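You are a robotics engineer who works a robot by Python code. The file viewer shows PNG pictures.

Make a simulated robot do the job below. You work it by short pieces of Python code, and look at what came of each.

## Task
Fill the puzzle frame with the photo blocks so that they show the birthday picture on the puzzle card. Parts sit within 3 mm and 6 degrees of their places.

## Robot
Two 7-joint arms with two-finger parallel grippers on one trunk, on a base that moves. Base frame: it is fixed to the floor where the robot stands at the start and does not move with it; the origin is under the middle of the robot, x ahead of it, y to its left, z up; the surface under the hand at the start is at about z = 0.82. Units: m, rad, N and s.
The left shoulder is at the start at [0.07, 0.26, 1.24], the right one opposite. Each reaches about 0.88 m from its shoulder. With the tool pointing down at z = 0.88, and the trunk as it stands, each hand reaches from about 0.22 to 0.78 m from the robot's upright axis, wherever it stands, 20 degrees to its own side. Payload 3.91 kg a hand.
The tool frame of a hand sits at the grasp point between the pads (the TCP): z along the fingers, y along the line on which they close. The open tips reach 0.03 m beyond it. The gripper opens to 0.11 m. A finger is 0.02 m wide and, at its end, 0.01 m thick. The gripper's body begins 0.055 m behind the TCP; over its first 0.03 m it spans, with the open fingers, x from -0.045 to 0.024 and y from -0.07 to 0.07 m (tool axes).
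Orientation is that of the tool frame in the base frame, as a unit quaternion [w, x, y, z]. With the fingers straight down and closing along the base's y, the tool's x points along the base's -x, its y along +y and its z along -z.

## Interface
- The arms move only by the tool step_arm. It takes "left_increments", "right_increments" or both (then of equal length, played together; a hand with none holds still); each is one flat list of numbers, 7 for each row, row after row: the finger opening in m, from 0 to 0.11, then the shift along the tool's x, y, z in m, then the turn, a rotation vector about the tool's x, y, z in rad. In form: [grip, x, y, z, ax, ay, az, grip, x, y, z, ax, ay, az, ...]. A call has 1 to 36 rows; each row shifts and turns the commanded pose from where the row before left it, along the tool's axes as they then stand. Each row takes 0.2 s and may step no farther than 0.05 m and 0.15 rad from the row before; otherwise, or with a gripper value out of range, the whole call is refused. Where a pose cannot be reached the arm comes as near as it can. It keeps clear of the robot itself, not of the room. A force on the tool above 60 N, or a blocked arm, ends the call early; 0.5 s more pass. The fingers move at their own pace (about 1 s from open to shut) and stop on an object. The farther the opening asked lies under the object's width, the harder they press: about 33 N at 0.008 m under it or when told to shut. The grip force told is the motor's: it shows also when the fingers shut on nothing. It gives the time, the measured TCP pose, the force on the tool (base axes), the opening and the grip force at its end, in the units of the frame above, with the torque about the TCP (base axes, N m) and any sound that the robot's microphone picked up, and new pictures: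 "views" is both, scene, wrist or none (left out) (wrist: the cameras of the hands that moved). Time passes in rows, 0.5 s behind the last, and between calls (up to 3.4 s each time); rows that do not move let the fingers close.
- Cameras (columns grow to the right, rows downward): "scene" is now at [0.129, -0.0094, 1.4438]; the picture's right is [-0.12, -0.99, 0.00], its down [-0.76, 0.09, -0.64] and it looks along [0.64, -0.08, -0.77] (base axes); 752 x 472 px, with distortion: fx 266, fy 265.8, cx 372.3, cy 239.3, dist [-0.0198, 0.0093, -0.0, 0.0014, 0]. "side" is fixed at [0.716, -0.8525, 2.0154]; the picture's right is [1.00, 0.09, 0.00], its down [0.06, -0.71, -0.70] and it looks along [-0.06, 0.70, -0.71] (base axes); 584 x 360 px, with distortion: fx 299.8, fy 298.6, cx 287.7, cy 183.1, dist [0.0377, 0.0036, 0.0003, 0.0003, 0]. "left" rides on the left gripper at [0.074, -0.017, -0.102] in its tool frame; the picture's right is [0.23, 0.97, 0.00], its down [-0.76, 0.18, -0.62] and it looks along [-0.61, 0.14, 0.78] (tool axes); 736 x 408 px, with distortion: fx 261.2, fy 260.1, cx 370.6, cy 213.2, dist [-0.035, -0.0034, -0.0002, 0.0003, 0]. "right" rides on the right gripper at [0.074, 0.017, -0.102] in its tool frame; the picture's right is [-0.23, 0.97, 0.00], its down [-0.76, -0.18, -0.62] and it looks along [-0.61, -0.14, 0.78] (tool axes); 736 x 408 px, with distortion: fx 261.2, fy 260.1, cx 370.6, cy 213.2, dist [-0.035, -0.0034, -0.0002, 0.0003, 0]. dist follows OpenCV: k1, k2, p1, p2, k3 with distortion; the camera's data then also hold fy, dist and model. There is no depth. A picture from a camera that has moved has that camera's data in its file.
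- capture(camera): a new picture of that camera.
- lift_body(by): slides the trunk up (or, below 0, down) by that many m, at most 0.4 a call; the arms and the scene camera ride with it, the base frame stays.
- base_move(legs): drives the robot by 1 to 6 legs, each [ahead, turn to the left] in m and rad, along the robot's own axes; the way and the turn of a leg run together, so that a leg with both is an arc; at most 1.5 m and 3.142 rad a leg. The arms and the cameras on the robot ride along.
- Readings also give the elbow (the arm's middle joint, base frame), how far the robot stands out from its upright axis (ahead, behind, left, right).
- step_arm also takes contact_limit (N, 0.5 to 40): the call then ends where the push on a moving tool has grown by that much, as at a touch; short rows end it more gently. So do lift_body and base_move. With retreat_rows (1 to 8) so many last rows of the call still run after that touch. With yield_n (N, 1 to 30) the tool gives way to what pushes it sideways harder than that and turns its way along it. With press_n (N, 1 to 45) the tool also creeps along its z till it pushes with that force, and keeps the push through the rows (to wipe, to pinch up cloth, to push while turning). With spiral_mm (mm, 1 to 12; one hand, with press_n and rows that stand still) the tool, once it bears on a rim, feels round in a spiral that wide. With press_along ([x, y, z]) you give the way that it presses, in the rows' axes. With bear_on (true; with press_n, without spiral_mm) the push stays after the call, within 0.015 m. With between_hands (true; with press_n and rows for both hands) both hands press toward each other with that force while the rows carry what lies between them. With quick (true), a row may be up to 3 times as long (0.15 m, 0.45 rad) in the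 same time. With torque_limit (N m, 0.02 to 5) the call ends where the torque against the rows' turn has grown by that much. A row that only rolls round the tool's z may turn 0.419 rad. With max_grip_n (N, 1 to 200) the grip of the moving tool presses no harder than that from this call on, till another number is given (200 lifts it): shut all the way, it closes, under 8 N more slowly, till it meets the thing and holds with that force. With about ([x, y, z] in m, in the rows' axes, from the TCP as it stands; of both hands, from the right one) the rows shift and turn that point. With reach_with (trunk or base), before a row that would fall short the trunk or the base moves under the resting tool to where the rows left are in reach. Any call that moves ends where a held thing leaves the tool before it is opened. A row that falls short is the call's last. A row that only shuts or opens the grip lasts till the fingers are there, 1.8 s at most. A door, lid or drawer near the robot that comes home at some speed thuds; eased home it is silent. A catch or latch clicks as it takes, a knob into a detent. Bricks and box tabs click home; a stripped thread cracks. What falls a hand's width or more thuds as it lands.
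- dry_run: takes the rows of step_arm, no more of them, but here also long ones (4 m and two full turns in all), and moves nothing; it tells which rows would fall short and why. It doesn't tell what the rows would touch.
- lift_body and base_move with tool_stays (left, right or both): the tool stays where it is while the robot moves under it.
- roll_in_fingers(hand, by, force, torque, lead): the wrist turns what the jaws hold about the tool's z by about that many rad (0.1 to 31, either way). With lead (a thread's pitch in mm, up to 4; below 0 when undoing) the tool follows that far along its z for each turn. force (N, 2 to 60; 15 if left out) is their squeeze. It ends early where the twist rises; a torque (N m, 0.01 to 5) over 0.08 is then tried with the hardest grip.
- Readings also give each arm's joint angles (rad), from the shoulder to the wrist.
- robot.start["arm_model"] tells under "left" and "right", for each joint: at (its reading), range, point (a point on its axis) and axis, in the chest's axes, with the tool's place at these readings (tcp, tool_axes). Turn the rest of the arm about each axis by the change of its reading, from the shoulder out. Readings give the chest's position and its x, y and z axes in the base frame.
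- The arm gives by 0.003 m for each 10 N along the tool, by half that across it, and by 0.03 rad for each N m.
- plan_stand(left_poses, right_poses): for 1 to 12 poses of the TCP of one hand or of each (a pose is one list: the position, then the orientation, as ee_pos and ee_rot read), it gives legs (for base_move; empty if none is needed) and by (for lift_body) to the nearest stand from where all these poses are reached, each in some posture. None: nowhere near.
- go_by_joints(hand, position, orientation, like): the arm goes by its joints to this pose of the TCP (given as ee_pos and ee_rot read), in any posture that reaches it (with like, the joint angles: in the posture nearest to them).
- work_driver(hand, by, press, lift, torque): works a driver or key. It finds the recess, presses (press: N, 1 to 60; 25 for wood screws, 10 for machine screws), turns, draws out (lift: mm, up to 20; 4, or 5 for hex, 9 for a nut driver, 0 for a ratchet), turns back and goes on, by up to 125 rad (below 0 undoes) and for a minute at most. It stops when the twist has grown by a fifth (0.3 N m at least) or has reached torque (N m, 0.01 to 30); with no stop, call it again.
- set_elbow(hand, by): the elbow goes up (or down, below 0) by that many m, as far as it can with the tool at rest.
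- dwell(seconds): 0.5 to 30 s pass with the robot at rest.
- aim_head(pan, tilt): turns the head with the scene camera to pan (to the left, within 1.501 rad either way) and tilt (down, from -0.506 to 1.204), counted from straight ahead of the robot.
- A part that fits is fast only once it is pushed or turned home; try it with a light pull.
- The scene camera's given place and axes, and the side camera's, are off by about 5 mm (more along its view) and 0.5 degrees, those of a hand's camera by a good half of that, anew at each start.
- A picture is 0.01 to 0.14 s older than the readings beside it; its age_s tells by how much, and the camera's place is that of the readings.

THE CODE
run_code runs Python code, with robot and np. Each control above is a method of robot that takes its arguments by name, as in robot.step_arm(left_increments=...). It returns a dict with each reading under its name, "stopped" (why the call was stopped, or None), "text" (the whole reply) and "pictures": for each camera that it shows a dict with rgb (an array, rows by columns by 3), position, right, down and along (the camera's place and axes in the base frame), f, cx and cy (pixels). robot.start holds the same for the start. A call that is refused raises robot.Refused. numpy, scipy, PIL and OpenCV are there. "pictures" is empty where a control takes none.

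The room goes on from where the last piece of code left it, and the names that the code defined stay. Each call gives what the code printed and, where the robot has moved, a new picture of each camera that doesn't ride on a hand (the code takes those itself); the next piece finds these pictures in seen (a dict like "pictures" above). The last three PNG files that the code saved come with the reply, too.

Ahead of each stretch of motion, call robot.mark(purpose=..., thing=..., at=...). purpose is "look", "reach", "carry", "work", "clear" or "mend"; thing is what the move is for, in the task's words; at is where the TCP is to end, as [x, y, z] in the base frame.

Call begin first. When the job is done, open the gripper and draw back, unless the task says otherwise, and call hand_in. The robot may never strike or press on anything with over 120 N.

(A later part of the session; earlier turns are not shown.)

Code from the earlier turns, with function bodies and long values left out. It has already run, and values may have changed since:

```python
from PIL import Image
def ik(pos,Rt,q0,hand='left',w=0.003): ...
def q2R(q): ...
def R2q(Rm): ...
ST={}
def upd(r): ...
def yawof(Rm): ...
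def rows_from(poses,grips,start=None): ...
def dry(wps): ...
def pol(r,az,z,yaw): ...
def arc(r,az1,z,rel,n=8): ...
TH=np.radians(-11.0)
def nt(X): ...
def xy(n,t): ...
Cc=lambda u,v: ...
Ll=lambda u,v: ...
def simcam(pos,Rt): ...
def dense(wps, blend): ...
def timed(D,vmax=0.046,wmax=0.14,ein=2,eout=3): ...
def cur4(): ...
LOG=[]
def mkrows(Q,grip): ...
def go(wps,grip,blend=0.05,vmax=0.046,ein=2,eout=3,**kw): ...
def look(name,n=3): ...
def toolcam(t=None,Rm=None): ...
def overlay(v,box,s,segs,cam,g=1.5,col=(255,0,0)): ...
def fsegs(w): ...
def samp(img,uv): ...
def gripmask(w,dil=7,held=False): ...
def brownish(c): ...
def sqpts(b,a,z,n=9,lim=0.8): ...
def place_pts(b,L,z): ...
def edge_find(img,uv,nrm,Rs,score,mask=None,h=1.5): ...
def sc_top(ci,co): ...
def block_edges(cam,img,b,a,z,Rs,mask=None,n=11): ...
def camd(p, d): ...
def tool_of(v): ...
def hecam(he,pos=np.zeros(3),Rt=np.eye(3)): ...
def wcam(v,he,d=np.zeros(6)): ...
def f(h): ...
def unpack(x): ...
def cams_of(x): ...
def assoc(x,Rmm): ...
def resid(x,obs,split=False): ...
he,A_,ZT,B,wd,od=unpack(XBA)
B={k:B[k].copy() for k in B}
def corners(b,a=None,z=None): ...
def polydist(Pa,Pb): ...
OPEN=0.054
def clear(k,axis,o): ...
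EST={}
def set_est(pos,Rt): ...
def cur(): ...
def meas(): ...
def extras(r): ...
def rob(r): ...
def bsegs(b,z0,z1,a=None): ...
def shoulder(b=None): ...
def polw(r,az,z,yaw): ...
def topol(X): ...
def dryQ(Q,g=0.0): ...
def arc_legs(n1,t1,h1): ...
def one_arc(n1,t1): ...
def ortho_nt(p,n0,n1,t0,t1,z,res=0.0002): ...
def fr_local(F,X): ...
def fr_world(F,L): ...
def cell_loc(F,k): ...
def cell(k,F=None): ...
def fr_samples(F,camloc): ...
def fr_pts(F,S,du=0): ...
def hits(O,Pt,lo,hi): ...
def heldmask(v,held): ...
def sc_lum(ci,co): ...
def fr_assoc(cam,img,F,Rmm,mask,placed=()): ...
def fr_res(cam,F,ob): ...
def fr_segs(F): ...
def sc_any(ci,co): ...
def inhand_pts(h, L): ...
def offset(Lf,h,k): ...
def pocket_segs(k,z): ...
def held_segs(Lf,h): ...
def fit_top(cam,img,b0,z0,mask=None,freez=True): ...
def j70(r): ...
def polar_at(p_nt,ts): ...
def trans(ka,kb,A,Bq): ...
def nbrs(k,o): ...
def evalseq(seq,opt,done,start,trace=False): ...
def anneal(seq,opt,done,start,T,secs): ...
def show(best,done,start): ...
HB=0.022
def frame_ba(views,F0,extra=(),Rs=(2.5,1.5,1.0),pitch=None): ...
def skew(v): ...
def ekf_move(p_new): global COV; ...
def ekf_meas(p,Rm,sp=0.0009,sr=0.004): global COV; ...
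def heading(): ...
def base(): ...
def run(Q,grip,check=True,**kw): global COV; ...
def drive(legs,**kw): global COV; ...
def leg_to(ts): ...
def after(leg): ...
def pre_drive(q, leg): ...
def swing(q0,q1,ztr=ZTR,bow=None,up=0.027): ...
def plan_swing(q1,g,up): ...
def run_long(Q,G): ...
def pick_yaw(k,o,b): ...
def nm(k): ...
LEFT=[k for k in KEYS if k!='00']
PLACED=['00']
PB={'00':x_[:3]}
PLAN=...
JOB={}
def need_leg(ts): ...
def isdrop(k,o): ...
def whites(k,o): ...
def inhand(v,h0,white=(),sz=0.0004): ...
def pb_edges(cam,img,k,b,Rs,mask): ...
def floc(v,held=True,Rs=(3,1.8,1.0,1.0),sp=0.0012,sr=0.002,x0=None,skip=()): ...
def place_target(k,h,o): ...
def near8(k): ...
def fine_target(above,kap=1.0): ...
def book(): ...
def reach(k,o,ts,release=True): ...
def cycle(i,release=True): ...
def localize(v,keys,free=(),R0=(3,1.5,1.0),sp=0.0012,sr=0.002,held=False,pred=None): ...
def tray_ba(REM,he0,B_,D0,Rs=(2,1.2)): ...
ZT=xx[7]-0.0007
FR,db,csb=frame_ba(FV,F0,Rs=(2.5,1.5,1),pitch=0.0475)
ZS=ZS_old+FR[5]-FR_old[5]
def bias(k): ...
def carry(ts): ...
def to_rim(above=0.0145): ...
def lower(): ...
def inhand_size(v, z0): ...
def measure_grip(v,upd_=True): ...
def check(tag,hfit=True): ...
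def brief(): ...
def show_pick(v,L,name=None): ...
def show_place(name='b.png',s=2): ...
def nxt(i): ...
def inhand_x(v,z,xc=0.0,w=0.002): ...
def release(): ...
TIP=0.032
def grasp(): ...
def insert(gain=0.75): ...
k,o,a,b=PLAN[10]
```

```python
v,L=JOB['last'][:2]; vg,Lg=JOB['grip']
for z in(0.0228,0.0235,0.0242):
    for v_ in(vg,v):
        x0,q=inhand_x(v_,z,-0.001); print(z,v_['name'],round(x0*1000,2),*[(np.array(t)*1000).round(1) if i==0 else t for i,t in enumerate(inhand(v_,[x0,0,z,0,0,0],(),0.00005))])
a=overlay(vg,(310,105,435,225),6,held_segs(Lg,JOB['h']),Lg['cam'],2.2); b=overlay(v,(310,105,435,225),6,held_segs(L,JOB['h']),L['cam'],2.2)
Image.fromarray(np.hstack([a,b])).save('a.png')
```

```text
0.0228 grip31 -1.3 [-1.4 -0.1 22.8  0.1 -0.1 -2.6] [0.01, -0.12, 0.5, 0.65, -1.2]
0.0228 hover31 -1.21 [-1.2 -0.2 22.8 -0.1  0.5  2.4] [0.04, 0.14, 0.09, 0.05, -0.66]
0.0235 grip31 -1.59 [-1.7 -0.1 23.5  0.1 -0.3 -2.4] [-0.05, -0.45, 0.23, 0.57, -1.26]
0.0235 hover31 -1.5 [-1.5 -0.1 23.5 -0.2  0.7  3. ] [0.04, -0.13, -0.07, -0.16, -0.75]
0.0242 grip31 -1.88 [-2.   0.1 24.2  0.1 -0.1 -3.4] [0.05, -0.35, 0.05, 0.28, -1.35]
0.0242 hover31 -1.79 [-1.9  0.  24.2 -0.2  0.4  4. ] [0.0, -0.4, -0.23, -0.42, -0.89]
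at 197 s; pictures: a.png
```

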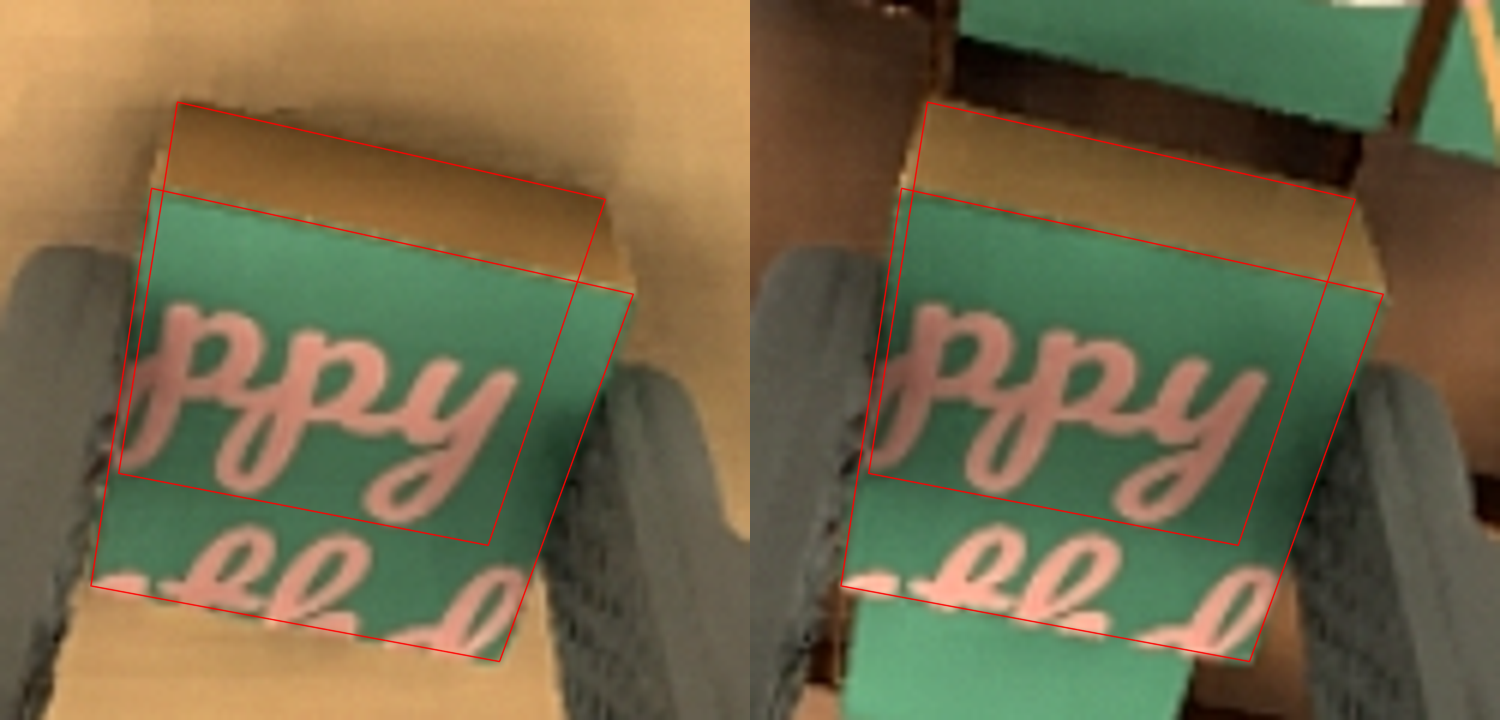

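```python
def measure_grip(v,upd_=True):
    k,o=JOB['k'],JOB['o']; L2=localize(v,LEFT,R0=(2.5,1.5,1.0),held=True,pred=JOB.get('pred'))
    vh,Lh=JOB['hov']; x_,n_=fit_top(Lh['cam'],vh['rgb'],B[k],ZT,gripmask(OPEN,3),True); w=0.3 if Lh['n']>100 else 0.6; zt=ZT+w*np.clip(x_[3]-ZT,-0.0015,0.0015)
    t=L2['R'].T@(np.r_[w*x_[:2]+(1-w)*B[k][:2],zt]-L2['p']); x0,q=inhand_x(v,t[2],t[0])
    h,res_=inhand(v,np.r_[x0,0,t[2],0,0,0],whites(k,o),0.0003 if L2['n']>30 else 0.0005)
    h[1]=0.5*(h[1]-0.0001)
    print('grasp',k,'exec err',((L2['p']-EST['p'])*1000).round(1),'own top %.1f'%((x_[3]-ZT)*1000),'in tool',(t*1000).round(1),'coarse x %.1f q %.0f'%(x0*1000,q),'->',(h*1000).round(1),res_,'others',L2['n'],'%.2f'%L2['med'])
    if upd_: ekf_meas(L2['p'],L2['R'])
    JOB['h']=h; JOB['grip']=(v,L2); assert abs(h[0]-t[0])<0.0015 and q>8
JOB['h']=np.array([-0.0013,-0.0001,0.0231,0,0,0.])
v,L=JOB['last'][:2]; off,dy=offset(L,JOB['h'],'31'); off[2]-=(ZS-HB-FR[6])*1000; JOB['last']=(v,L,off,dy)
nxt(11)
```

```text
t=197.8 z 0.8910 F [-0.4, -0.9, 0.3] grip 0.043 17.8 q [ 1.37  2.49 -2.12  1.37 -0.93  0.28 -1.08] elb [0.61 0.7 ] 1.28 
rim 31 bottom off [-0.07 -0.46 14.71] yaw 0.01 | act-cmd [-0.5  0.3 -0. ] cam corr [ 0.6 -0.3  0.8] n [16, 41, 136] (0.16, 0.19) sd [0.13 0.15 0.14]
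   t=199.0 z 0.8770 F [-0.2, 0.2, 0.0] grip 0.043 18.0 q [ 1.4   2.48 -2.16  1.35 -0.91  0.27 -1.09] elb [0.62 0.7 ] 1.27 
in 31 bottom off [-0.15 -0.21 -0.32] yaw -0.01 | act-cmd [-0.6  0.3 -0.2] cam corr [0.  0.7 1.1] n [13, 40, 124] (0.17, 0.23) sd [0.12 0.14 0.14]
seat ok
released 31 off [-0.08  0.04] yaw 0.15 top z-ZS -0.9 50
   t=203.7 z 0.8978 F [0.3, 0.1, -0.3] grip 0.0539 0.1 q [ 1.13  1.43 -1.34  1.79 -1.39 -0.1   0.55] elb [0.73 0.34] 1.21 
reach 40 cam corr [ 0.8  0.3 -0.2] block moved [-0.1 -0.3] 0.3 deg n 150 56 med 0.19 innov [ 0.8 -0.2  0.4  4.4  1.1 -2.8]
   t=205.6 z 0.8746 F [-0.8, -0.9, 0.8] grip 0.0428 18.6 q [ 1.16  1.42 -1.46  1.77 -1.29 -0.12  0.54] elb [0.73 0.34] 1.21 
grasp 40 exec err [ 0.4 -0.1  0.6] own top -0.1 in tool [-0.1 -0.1 23.1] coarse x -0.4 q 27 -> [-0.4 -0.1 23.2  0.   0.  -2.3] [-0.0, None, 0.02, 0.03, -0.15] others 63 0.23
   t=209.7 z 0.9049 F [-0.5, -0.1, -1.5] grip 0.0428 18.4 q [ 1.17  2.55 -2.33  1.52 -0.59  0.37 -2.55] elb [0.59 0.71] 1.34 
hover 40 bottom off [ 0.64 -0.23 27.89] yaw 0.04 | act-cmd [-0.1  0.4 -0.1] cam corr [ 0.8 -0.5  0.1] n [46, 44, 87] (0.17, 0.21) sd [0.15 0.21 0.23]
at 210 s; pictures: scene, side, b.png
```

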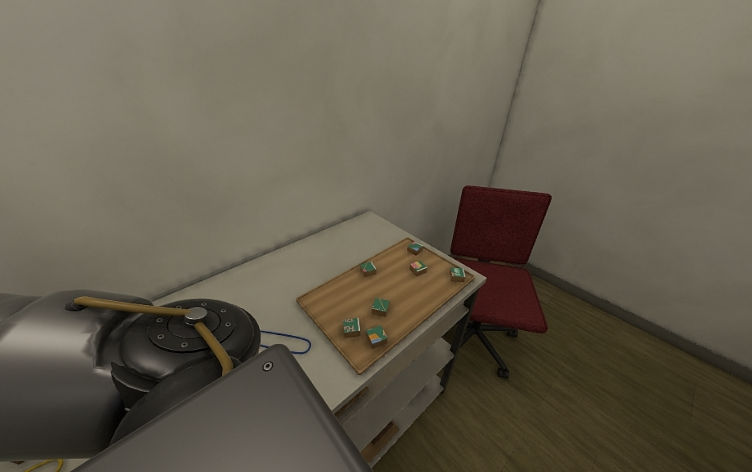

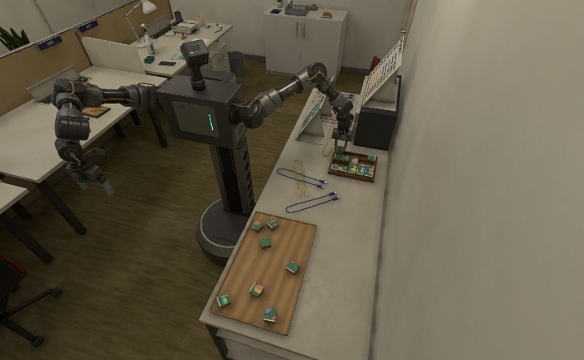

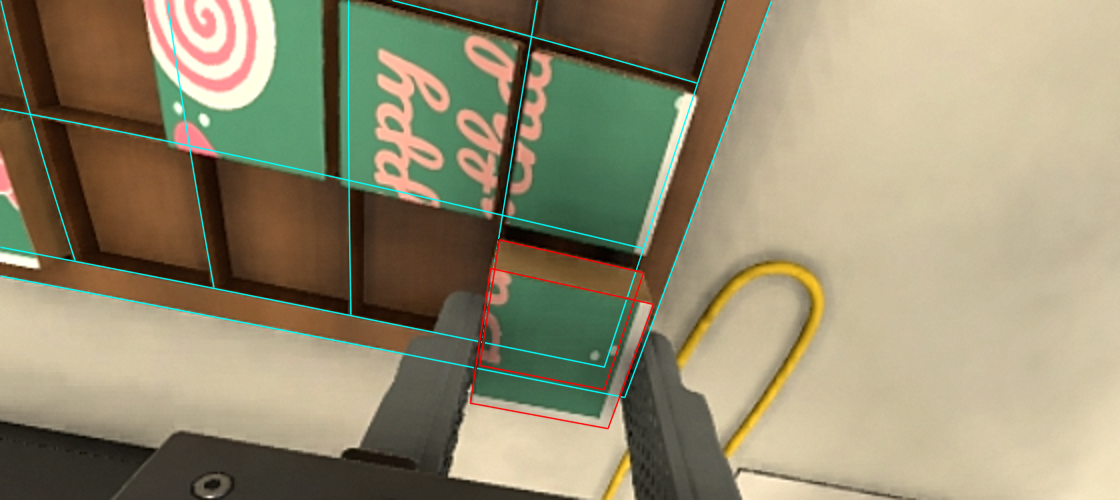

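```python
nxt(12)
```

```text
t=210.7 z 0.8911 F [-0.7, -0.2, -0.6] grip 0.0428 18.3 q [ 1.21  2.53 -2.35  1.5  -0.58  0.36 -2.55] elb [0.6 0.7] 1.32 
rim 40 bottom off [ 1.34 -1.68 13.92] yaw 0.10 | act-cmd [ 0.4 -1.  -0.6] cam corr [1.7 0.4 0.2] n [44, 40, 81] (0.19, 0.19) sd [0.14 0.21 0.21]
   t=211.9 z 0.8779 F [0.5, -0.6, -0.2] grip 0.0428 19.7 q [ 1.24  2.52 -2.39  1.48 -0.57  0.35 -2.56] elb [0.6  0.71] 1.31 
in 40 bottom off [ 0.24  0.24 -0.01] yaw 0.18 | act-cmd [ 0.2  0.2 -0.3] cam corr [-0.9 -0.6  0.9] n [39, 40, 74] (0.21, 0.17) sd [0.13 0.19 0.19]
seat ok
released 40 off [0.32 0.22] yaw -0.37 top z-ZS -0.6 58
   t=217.9 z 0.8978 F [0.8, 0.0, 0.9] grip 0.0542 0.0 q [ 1.56  0.83 -2.03  0.75 -1.23  0.33 -1.93] elb [0.62 0.14] 1.23 
reach 20 cam corr [ 0.3 -1.  -1.2] block moved [-0.1  0.2] -0.2 deg n 126 59 med 0.26 innov [-1.2  0.1  0.3 -3.3 -3.3  1.4]
   t=219.8 z 0.8733 F [0.7, -0.3, 0.9] grip 0.0432 18.2 q [ 1.5   0.8  -2.03  0.7  -1.18  0.35 -1.94] elb [0.61 0.14] 1.21 
grasp 20 exec err [-0.9  0.   0.2] own top 0.0 in tool [-0.3 -0.3 22.8] coarse x -0.4 q 70 -> [-0.4  0.  22.9  0.2  0.1 -4.1] [0.06, 0.02, 0.17, 0.05, -0.22] others 67 0.28
   t=225.9 z 0.9055 F [0.1, 1.1, -0.5] grip 0.0432 19.0 q [ 1.53  2.38 -2.07  0.86 -1.17  0.36  0.1 ] elb [0.64 0.67] 1.24 
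hover 20 bottom off [ 0.18 -1.03 28.22] yaw -0.06 | act-cmd [ 0.1 -0.5  0.2] cam corr [0.3 0.2 0.8] n [24, 25, 104] (0.2, 0.15) sd [0.22 0.16 0.15]
at 226 s; pictures: scene, side, b.png
```

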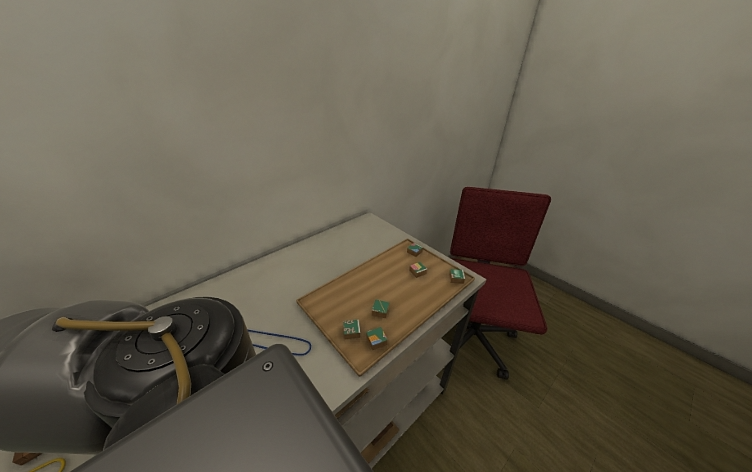

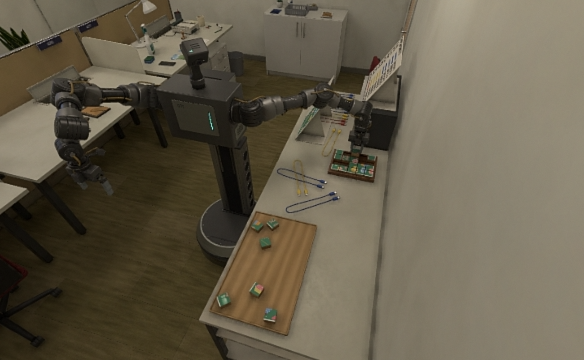

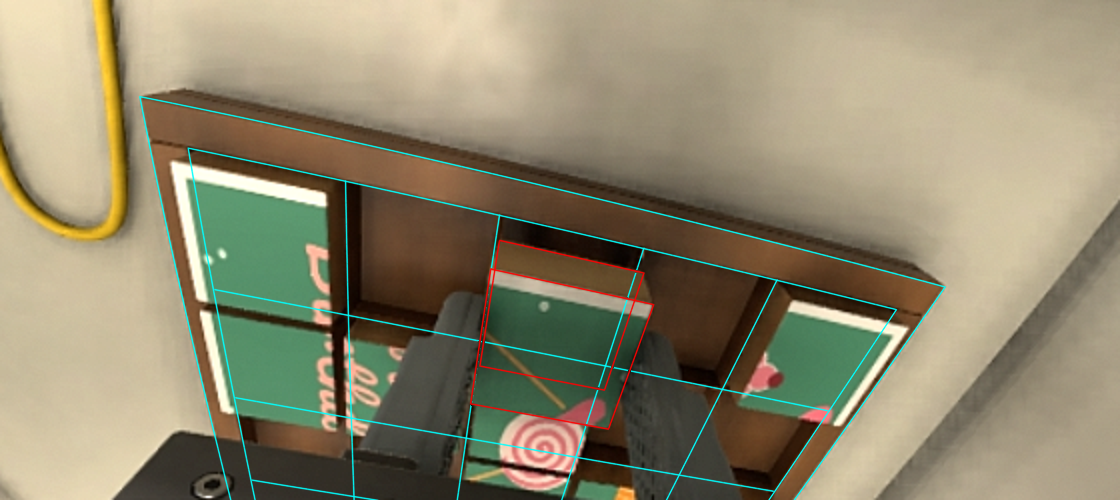

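```python
lower(); assert JOB['ok']
leg=leg_to(0.31); y,j,r_=pick_yaw('42',1,after(leg)); print(leg,np.degrees(y-TH),j,r_)
qa=pre_drive(np.r_[B['42'][:2],0.872,y],leg); qb=pre_drive(place_target('42',np.array([0,0,0.0227,0,0,0]),1),leg); print(topol(qa),topol(qb))
Q1=timed(swing(cur4(),qa),vmax=0.1,wmax=0.3); Q2=timed(swing(qa,qb),vmax=0.1,wmax=0.3)
print(len(Q1),len(Q2),dryQ(np.vstack([Q1,Q2])))
```

```text
t=226.8 z 0.8903 F [0.8, 0.3, -0.9] grip 0.0432 18.7 q [ 1.56  2.37 -2.1   0.84 -1.15  0.35  0.1 ] elb [0.65 0.67] 1.23 
rim 20 bottom off [-0.72 -0.52 13.92] yaw -0.16 | act-cmd [-0.7  0.  -0.5] cam corr [0.8 0.3 0.2] n [11, 27, 82] (0.17, 0.15) sd [0.22 0.15 0.18]
   t=228.0 z 0.8785 F [1.9, -0.1, 0.8] grip 0.0432 17.5 q [ 1.6   2.36 -2.14  0.81 -1.13  0.35  0.09] elb [0.65 0.67] 1.22 
in 20 bottom off [-0.08 -0.76  0.21] yaw -0.05 | act-cmd [-0.8 -0.2 -0. ] cam corr [0.7 0.3 0.9] n [9, 27, 67] (0.17, 0.16) sd [0.23 0.14 0.18]
seat ok
[0.10950422876736293, 0.0] -47.43028729027656 2.7026880224893084 0.611321352213381
(np.float64(0.611321352213381), np.float64(11.278553040123805)) (np.float64(0.5266931378819709), np.float64(128.96896835842603))
14 14 every row is in reach
at 228 s; pictures: scene, side, b.png
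```

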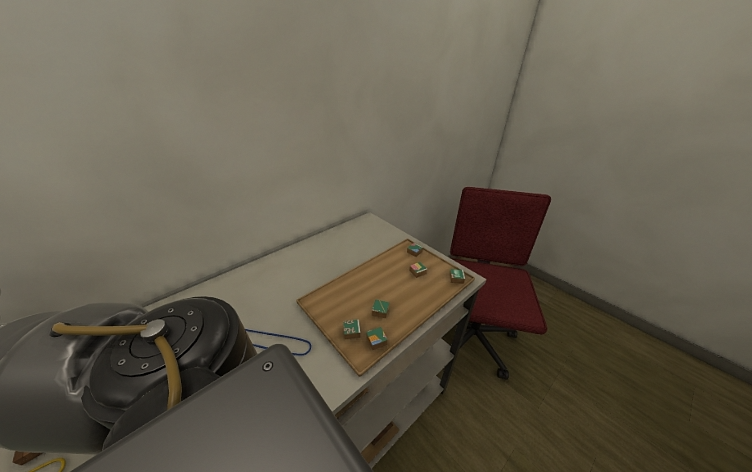

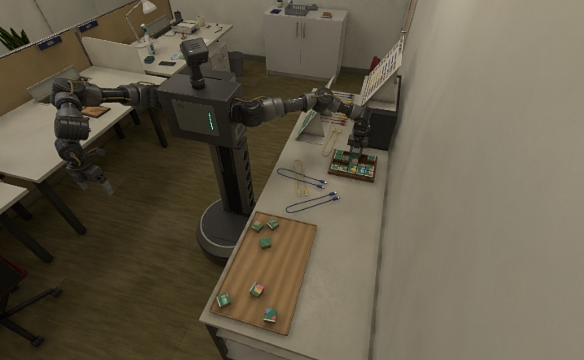

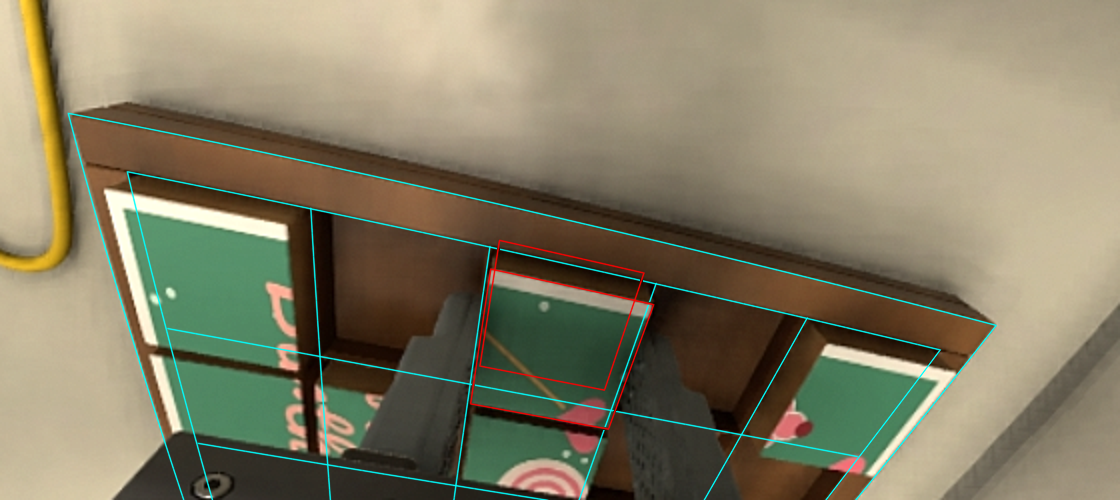

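```python
PLAN[13]=('42',1,0.31,0.31); PLAN[14]=('10',2,0.31,0.48)
k,o,a,b=PLAN[13]; reach(k,o,a); grasp(); carry(b); show_place()
```

```text
released 20 off [-0.29 -0.71] yaw 0.04 top z-ZS -0.6 55
   t=234.3 z 0.9087 F [-1.0, 0.2, 0.5] grip 0.0543 0.0 q [ 1.56  0.39 -2.03  0.67 -1.26  0.35  2.66] elb [0.48 0.06] 1.23 
base n,t [0.1025 0.3776] heading rel n -90.03 shoulder [0.3626 0.3077] None
reach 42 cam corr [-1.2 -0.1 -0.1] block moved [ 0.1 -0.2] -0.2 deg n 88 55 med 0.14 innov [ 0.1 -2.3 -2.1 -0.9  0.8  2.1]
   t=237.9 z 0.8750 F [0.0, -0.7, 0.4] grip 0.0429 18.4 q [ 1.5   0.37 -2.03  0.62 -1.21  0.35  2.64] elb [ 0.47 -0.05] 1.20 
grasp 42 exec err [0.5 1.9 1.4] own top -0.0 in tool [-1.8 -1.6 24.9] coarse x -2.0 q 32 -> [-2.  -0.1 25.1  0.   1.2 -1.2] [0.47, 0.12, 0.07, 0.11, -0.32] others 32 0.16
   t=243.8 z 0.9049 F [0.3, 0.1, -0.1] grip 0.0429 18.4 q [ 1.21  2.56 -2.35  1.44 -0.62  0.4   0.53] elb [0.59 0.6 ] 1.33 
hover 42 bottom off [ 1.5   1.45 24.88] yaw 0.08 | act-cmd [ 1.1  1.4 -3.1] cam corr [ 1.  -0.2  0.1] n [36, 7, 244] (0.29, 0.17) sd [0.13 0.18 0.22]
at 244 s; pictures: scene, side, b.png
```

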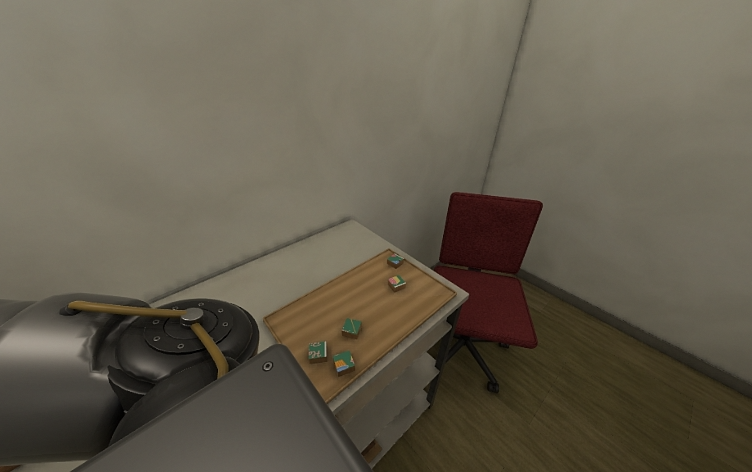

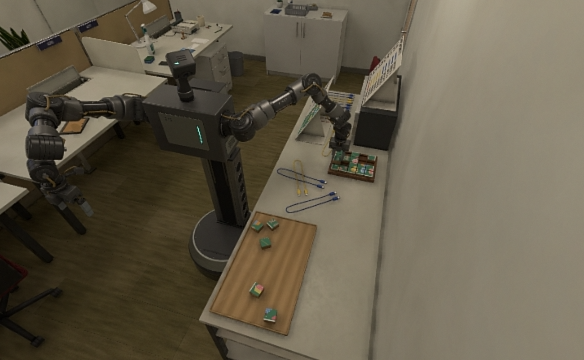

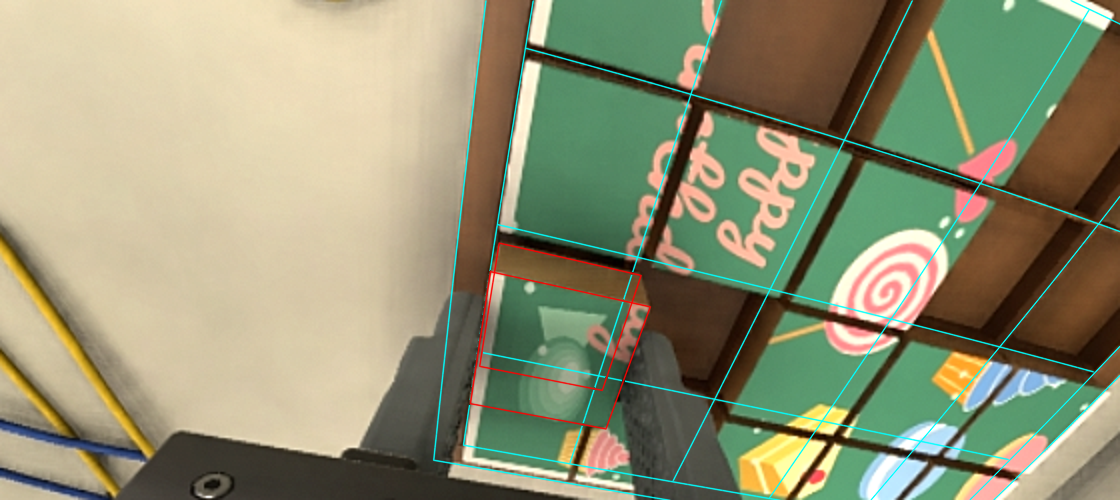

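```python
v,L=JOB['last'][:2]; vg,Lg=JOB['grip']
print(inhand_size(vg,0.024),inhand_size(v,0.024))
for z in(0.022,0.023,0.024,0.025):
    for v_ in(vg,v):
        x0,q=inhand_x(v_,z,-0.0015); print(z,v_['name'],round(x0*1000,2),*[(np.array(t)*1000).round(1) if i==0 else t for i,t in enumerate(inhand(v_,[x0,0,z,0,0,0],(),0.00005))])
print(tool_of(vg)[0],Lg['p'],JOB['pred'],JOB['hov'][1]['p'],tool_of(JOB['hov'][0])[0],{k:len(o[0]) for k,o in Lg['ob'].items()})
a=overlay(vg,(310,105,435,225),6,held_segs(Lg,JOB['h']),Lg['cam'],2.2); b=overlay(v,(310,105,435,225),6,held_segs(L,JOB['h']),L['cam'],2.2)
Image.fromarray(np.hstack([a,b])).save('a.png')
```

```text
[-2.6 -0.1 26. ] [-2.1 -0.1 25.5]
0.022 grip42 -0.81 [-0.9  0.1 22.   0.1  0.9 -2.1] [0.11, 1.46, 1.7, 0.06, -0.04]
0.022 hover42 -0.66 [-0.5  0.1 22.   0.1  0.8 -2.1] [0.19, 0.95, 2.05, 0.09, -0.22]
0.023 grip42 -1.23 [-1.2  0.  23.   0.1  1.3 -3.3] [0.26, 0.87, 1.22, 0.22, -0.04]
0.023 hover42 -1.07 [-0.9  0.  23.   0.1  0.7 -3.3] [0.31, 0.4, 1.64, 0.08, -0.2]
0.024 grip42 -1.64 [-1.4 -0.1 24.   0.1  1.6 -2.8] [0.74, 0.28, 0.7, 0.25, 0.09]
0.024 hover42 -1.47 [-1.3 -0.  24.   0.2  0.9 -4.3] [0.26, 0.36, 1.06, 0.12, -0.33]
0.025 grip42 -2.06 [-2.  -0.1 25.   0.   1.2 -1.4] [0.49, 0.13, 0.11, 0.12, -0.29]
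0.025 hover42 -1.89 [-1.8 -0.1 25.   0.2  0.6 -4.4] [0.18, -0.01, 0.47, 0.12, -0.54]
[ 0.4179 -0.3728  0.876 ] [ 0.4181 -0.374   0.8741] [ 0.4176 -0.3764  0.8719] [ 0.4174 -0.3791  0.9049] [ 0.4185 -0.3789  0.905 ] {'10': 32}
at 244 s; pictures: a.png
```

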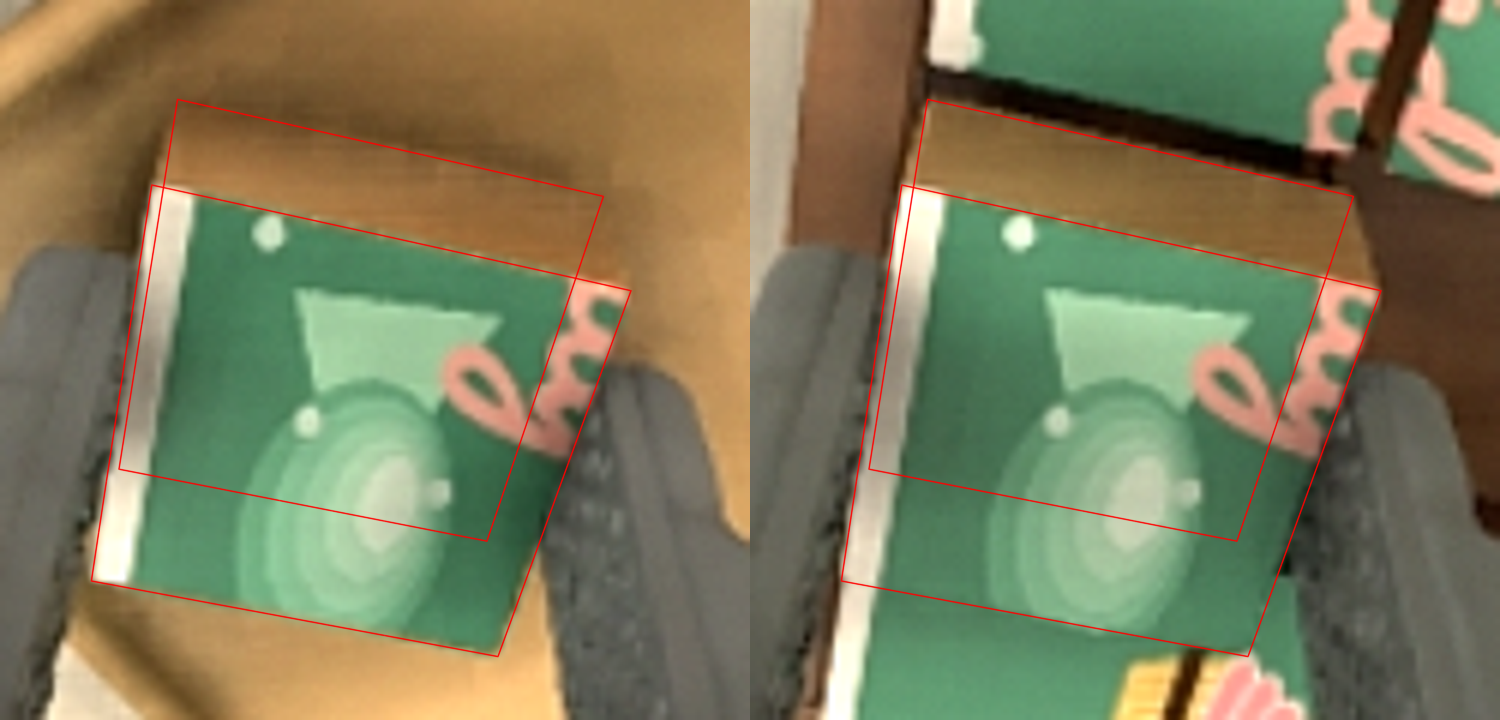

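```python
nxt(14)
```

```text
t=244.6 z 0.8930 F [0.4, 0.1, -0.3] grip 0.0429 18.1 q [ 1.24  2.55 -2.37  1.44 -0.61  0.39  0.53] elb [0.59 0.6 ] 1.32 
rim 42 bottom off [ 1.05  0.32 13.52] yaw 0.13 | act-cmd [ 0.9  0.9 -1.5] cam corr [ 0.8  0.1 -0.5] n [35, 7, 219] (0.24, 0.15) sd [0.11 0.17 0.22]
   t=245.8 z 0.8798 F [0.5, -1.0, -0.4] grip 0.0429 18.5 q [ 1.27  2.54 -2.39  1.42 -0.61  0.38  0.51] elb [0.59 0.6 ] 1.31 
in 42 bottom off [0.34 0.04 0.  ] yaw -0.30 | act-cmd [ 0.5  1.  -0.8] cam corr [ 0.1  0.6 -0.1] n [36, 6, 208] (0.27, 0.16) sd [0.1  0.16 0.2 ]
seat ok
released 42 off [0.16 0.33] yaw -0.14 top z-ZS -0.9 57
   t=252.0 z 0.8985 F [-0.6, 0.0, -0.3] grip 0.054 0.0 q [ 1.59  0.76 -1.98  1.05 -1.23  0.2   1.66] elb [0.6  0.01] 1.24 
reach 10 cam corr [-0.3  0.2  0. ] block moved [-0.2  0. ] -0.2 deg n 65 55 med 0.16 innov [-0.7  1.8  1.2 -0.5 -2.3 -0.5]
   t=253.9 z 0.8736 F [-0.7, 0.1, 0.0] grip 0.043 18.6 q [ 1.54  0.74 -1.98  1.01 -1.18  0.2   1.65] elb [0.6  0.01] 1.22 
grasp 10 exec err [-0.6  1.   0.9] own top -0.2 in tool [-0.1  0.4 23.3] coarse x -0.5 q 26 -> [-0.3 -0.1 23.2  0.1  0.  -3.1] [-0.04, -0.06, 0.49, -0.02, -0.94] others 9 0.15
   t=258.9 z 0.9129 F [-0.9, 0.7, -1.1] grip 0.043 17.6 q [ 1.33  2.17 -2.31  0.91 -0.81  0.65 -1.07] elb [0.69 0.51] 1.28 
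base n,t [0.1004 0.547 ] heading rel n -90.06 shoulder [0.3604 0.477 ] None
hover 10 bottom off [ 0.29 -3.32 34.8 ] yaw 0.24 | act-cmd [ 0.6 -1.8 -0.8] cam corr [ 0.8 -0.6 -1. ] n [17, 8, 169] (0.54, 0.2) sd [0.21 0.16 0.22]
at 261 s; pictures: scene, side, b.png
```

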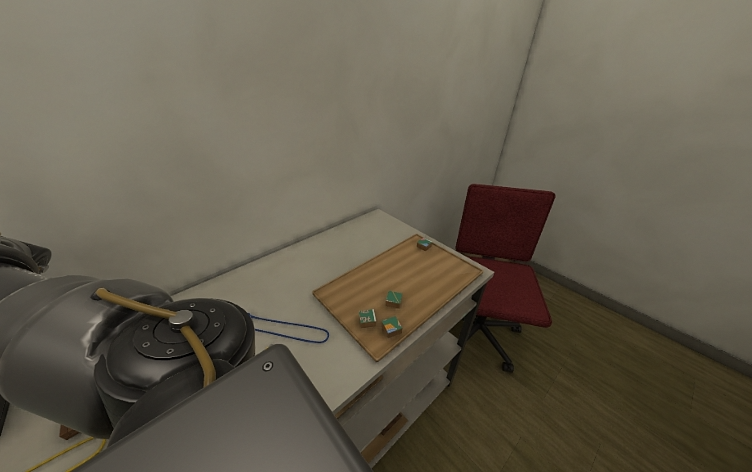

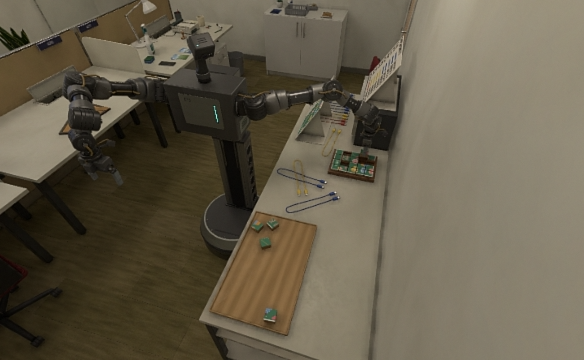

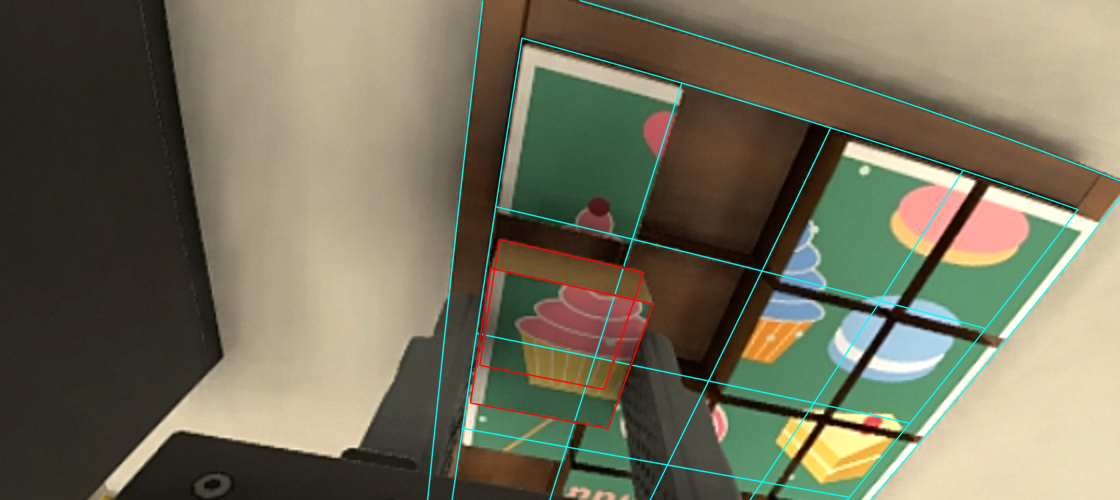

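```python
nxt(15)
```

```text
t=262.0 z 0.8932 F [-0.7, 0.0, 0.8] grip 0.043 17.5 q [ 1.4   2.16 -2.39  0.87 -0.79  0.65 -1.07] elb [0.69 0.67] 1.26 
rim 10 bottom off [-0.45 -0.87 14.67] yaw 0.26 | act-cmd [-0.4 -0.7 -0.1] cam corr [-0.6 -0.6  0.6] n [22, 7, 134] (0.45, 0.25) sd [0.15 0.14 0.23]
   t=263.2 z 0.8769 F [-1.3, 0.4, 0.5] grip 0.043 17.8 q [ 1.46  2.14 -2.46  0.83 -0.77  0.65 -1.07] elb [0.69 0.67] 1.25 
in 10 bottom off [ 0.21 -0.25 -0.34] yaw 0.17 | act-cmd [ 0.  -0.4 -0.3] cam corr [0.3 0.4 0.6] n [23, 6, 129] (0.33, 0.28) sd [0.11 0.12 0.22]
seat ok
released 10 off [0.18 0.  ] yaw -0.04 top z-ZS -1.1 55
   t=268.8 z 0.9104 F [0.7, -0.6, -0.4] grip 0.0541 0.1 q [ 1.6   0.79 -2.03  0.77 -1.26  0.32  0.13] elb [0.61 0.19] 1.23 
base n,t [0.1052 0.2919] heading rel n -89.96 shoulder [0.3654 0.2224] None
reach 01 cam corr [-0.1 -1.   0.4] block moved [-0.2  0.2] 0.4 deg n 73 59 med 0.19 innov [ 0.1 -0.6  2.3 -6.9  0.3  1.5]
   t=273.0 z 0.8703 F [0.2, -0.1, 1.0] grip 0.043 18.2 q [ 1.5   0.74 -2.03  0.68 -1.19  0.36  0.12] elb [ 0.59 -0.08] 1.20 
grasp 01 exec err [-0.1 -0.9  0.6] own top -0.4 in tool [ 0.  -0.9 22.8] coarse x -0.5 q 35 -> [-0.1 -0.1 22.  -0.1 -0.2 -1.7] [-0.02, -0.1, -0.17, -0.31, -0.86] others 0 0.00
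   t=277.3 z 0.9113 F [0.3, 0.1, -0.8] grip 0.043 17.7 q [ 1.35  1.94 -2.08  0.82 -1.06  0.52  0.56] elb [0.72 0.34] 1.25 
base n,t [0.1014 0.6488] heading rel n -89.70 shoulder [0.3618 0.5805] None
hover 01 bottom off [-0.85 -0.09 34.46] yaw 0.19 | act-cmd [ 0.4 -2.  -1.2] cam corr [ 0.1 -0.3 -0.8] n [15, 6, 249] (0.63, 0.18) sd [0.15 0.18 0.2 ]
at 280 s; pictures: scene, side, b.png
```

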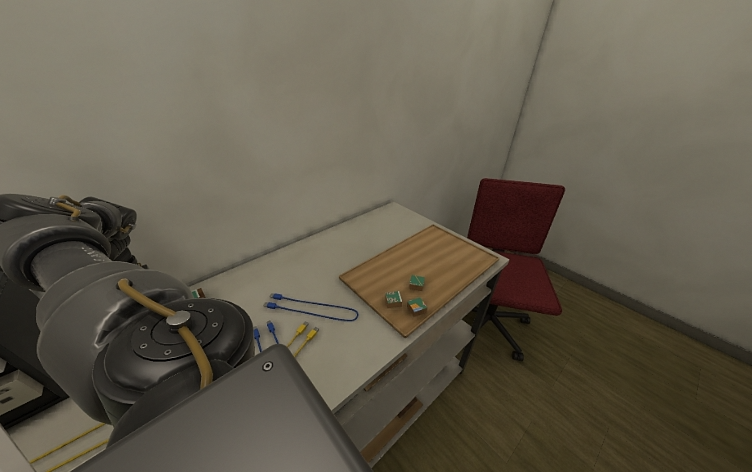

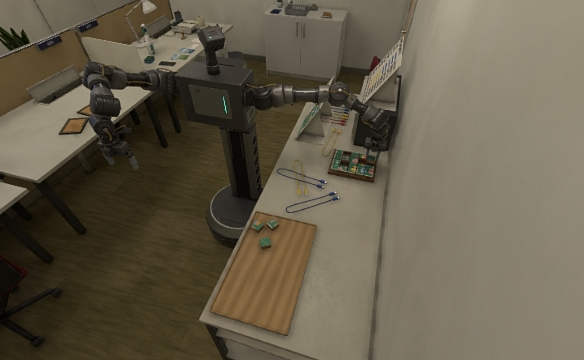

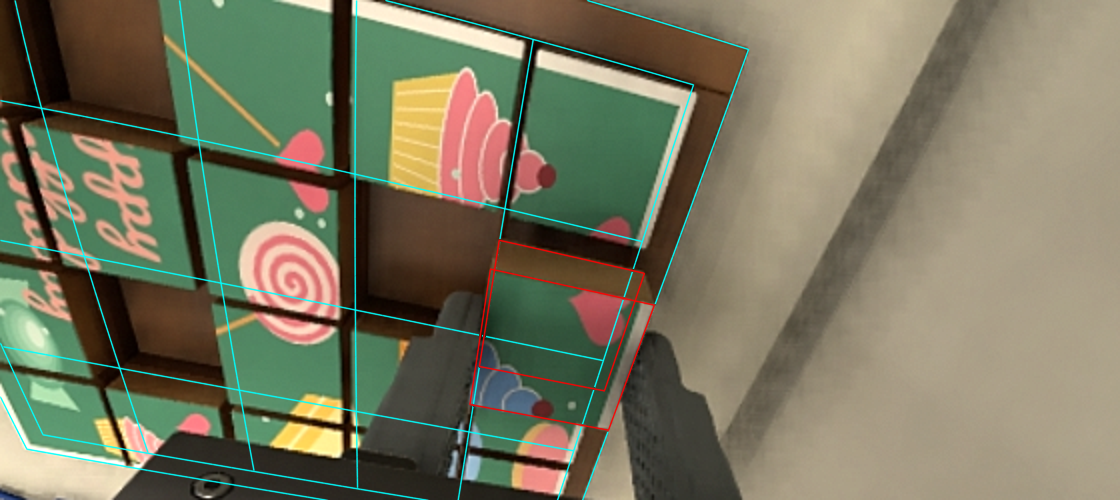

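```python
v,L=JOB['last'][:2]; S,K,E,N=L['ob']; r=fr_res(L['cam'],FR,L['ob'])
for key in sorted(set(zip(S[:,0],S[:,1],K))):
    m=(S[:,0]==key[0])&(S[:,1]==key[1])&(K==key[2]); print(key,m.sum(),r[m].round(1))
print({k:(o*1000).round(1).tolist() for k,o in L['pboff'].items()})
segs=list(fr_segs(FR)); segs=[(a+(b-a)*i/6,a+(b-a)*(i+1)/6) for a,b in segs[:8] for i in range(6)]
for q in PLACED:
    X=corners(PB[q],A_,ZS); segs+=[(X[i],X[(i+1)%4]) for i in range(4)]
Image.fromarray(overlay(v,(230,0,490,200),6,segs,L['cam'],2.2,(0,255,255))).save('a.png')
```

```text
(np.float64(0.0), np.float64(-1.5), np.str_('bot')) 7 [-0.8 -0.6 -0.5 -0.8 -1.  -0.8 -1. ]
(np.float64(0.0), np.float64(2.5), np.str_('out')) 8 [ 0.1  0.1 -0.2 -0.1 -0.1 -0.2 -0.4 -0.4]
(np.float64(1.0), np.float64(-1.0), np.str_('bot')) 3 [-0.9 -0.5 -0.8]
(np.float64(1.0), np.float64(2.0), np.str_('out')) 3 [-0.8 -0.8 -0.6]
{'00': [-0.1, 0.0, -1.3], '03': [-0.1, -0.1, 0.6], '33': [-0.2, 0.1, 1.1], '23': [0.1, -0.1, -0.0], '21': [0.2, -0.2, 0.5], '43': [-0.1, -0.1, 0.1], '41': [-0.2, 0.3, 1.2], '22': [-0.0, 0.1, -0.5], '02': [-0.1, 0.0, -0.6], '12': [0.1, -0.0, -0.1], '31': [0.1, -0.1, -0.2], '40': [-0.1, -0.3, 0.2], '20': [-0.2, 0.3, -0.2], '42': [-0.2, -0.1, 1.1], '10': [0.2, 0.1, -0.8]}
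at 280 s; pictures: a.png
```

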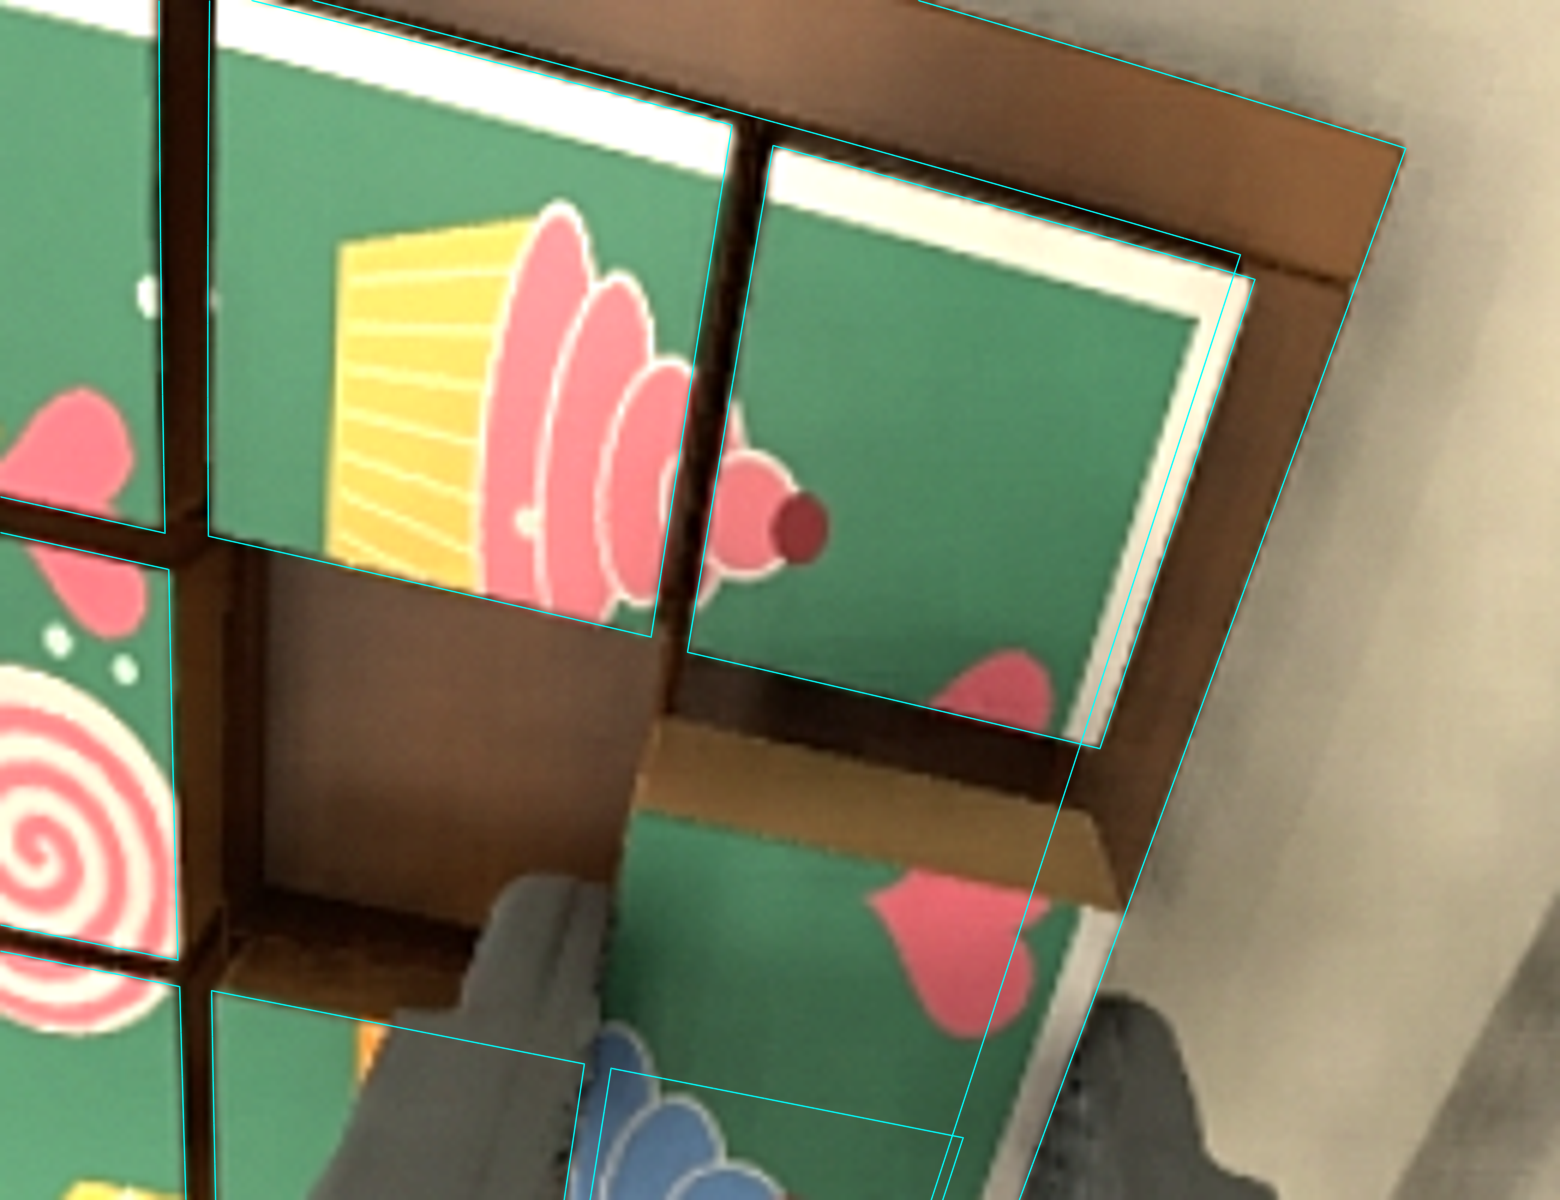

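```python
def lower():
    v,L,off,dy=JOB['last']
    assert (L['med'][0] or 0)<1.0 and L['med'][1]<0.45 and L['sd'][:2].max()<0.0006,(L['med'],L['sd'])
    to_rim(); insert(); show_place()
nxt(16)
```

```text
t=280.8 z 0.8906 F [0.0, 0.2, -0.2] grip 0.043 18.3 q [ 1.43  1.92 -2.19  0.81 -1.01  0.53  0.58] elb [0.72 0.69] 1.24 
rim 01 bottom off [-1.2   0.75 14.38] yaw 0.22 | act-cmd [-0.3  0.2 -0.5] cam corr [ 0.2  0.  -0.1] n [15, 6, 211] (0.69, 0.17) sd [0.14 0.17 0.2 ]
   t=282.5 z 0.8769 F [0.5, 0.2, -0.2] grip 0.043 17.8 q [ 1.49  1.9  -2.29  0.78 -0.96  0.55  0.6 ] elb [0.73 0.68] 1.23 
in 01 bottom off [-0.08 -0.17  0.29] yaw -0.27 | act-cmd [ 0.2 -0.2  0.1] cam corr [ 1.1 -0.9  0.1] n [14, 5, 190] (0.59, 0.2) sd [0.12 0.15 0.18]
seat ok
released 01 off [-0.22  0.14] yaw -0.20 top z-ZS -0.8 52
   t=288.6 z 0.8941 F [-0.3, -0.6, 0.7] grip 0.0541 0.1 q [ 1.59  0.72 -1.94  1.42 -1.21  0.06  1.94] elb [0.59 0.28] 1.24 
reach 11 cam corr [ 1.3 -0.5  0.6] block moved [ 0.  -0.1] 0.0 deg n 90 52 med 0.26 innov [ 2.1  0.7 -3.2 -4.   0.6  2.8]
   t=290.7 z 0.8757 F [-0.9, -0.1, 0.2] grip 0.0434 17.7 q [ 1.56  0.71 -1.94  1.39 -1.2   0.06  1.93] elb [0.59 0.28] 1.22 
grasp 11 exec err [ 0.1 -0.3 -0.8] own top 0.3 in tool [ 0.9  0.  24.7] coarse x 0.6 q 28 -> [ 0.6 -0.  24.6 -0.1 -0.  -0.9] [-0.03, -0.11, -0.27, -0.09, -0.38] others 42 0.28
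   t=295.8 z 0.9071 F [0.8, -0.8, -0.8] grip 0.0434 17.6 q [ 1.16  2.08 -2.    1.23 -0.85  0.43 -2.32] elb [0.7  0.73] 1.29 
hover 11 bottom off [ 0.3   0.32 27.77] yaw 0.26 | act-cmd [ 0.3  0.2 -0.2] cam corr [0.6 0.4 0.7] n [23, 0, 273] (0.25, 0.19) sd [0.15 0.14 0.14]
at 296 s; pictures: scene, side, b.png
```

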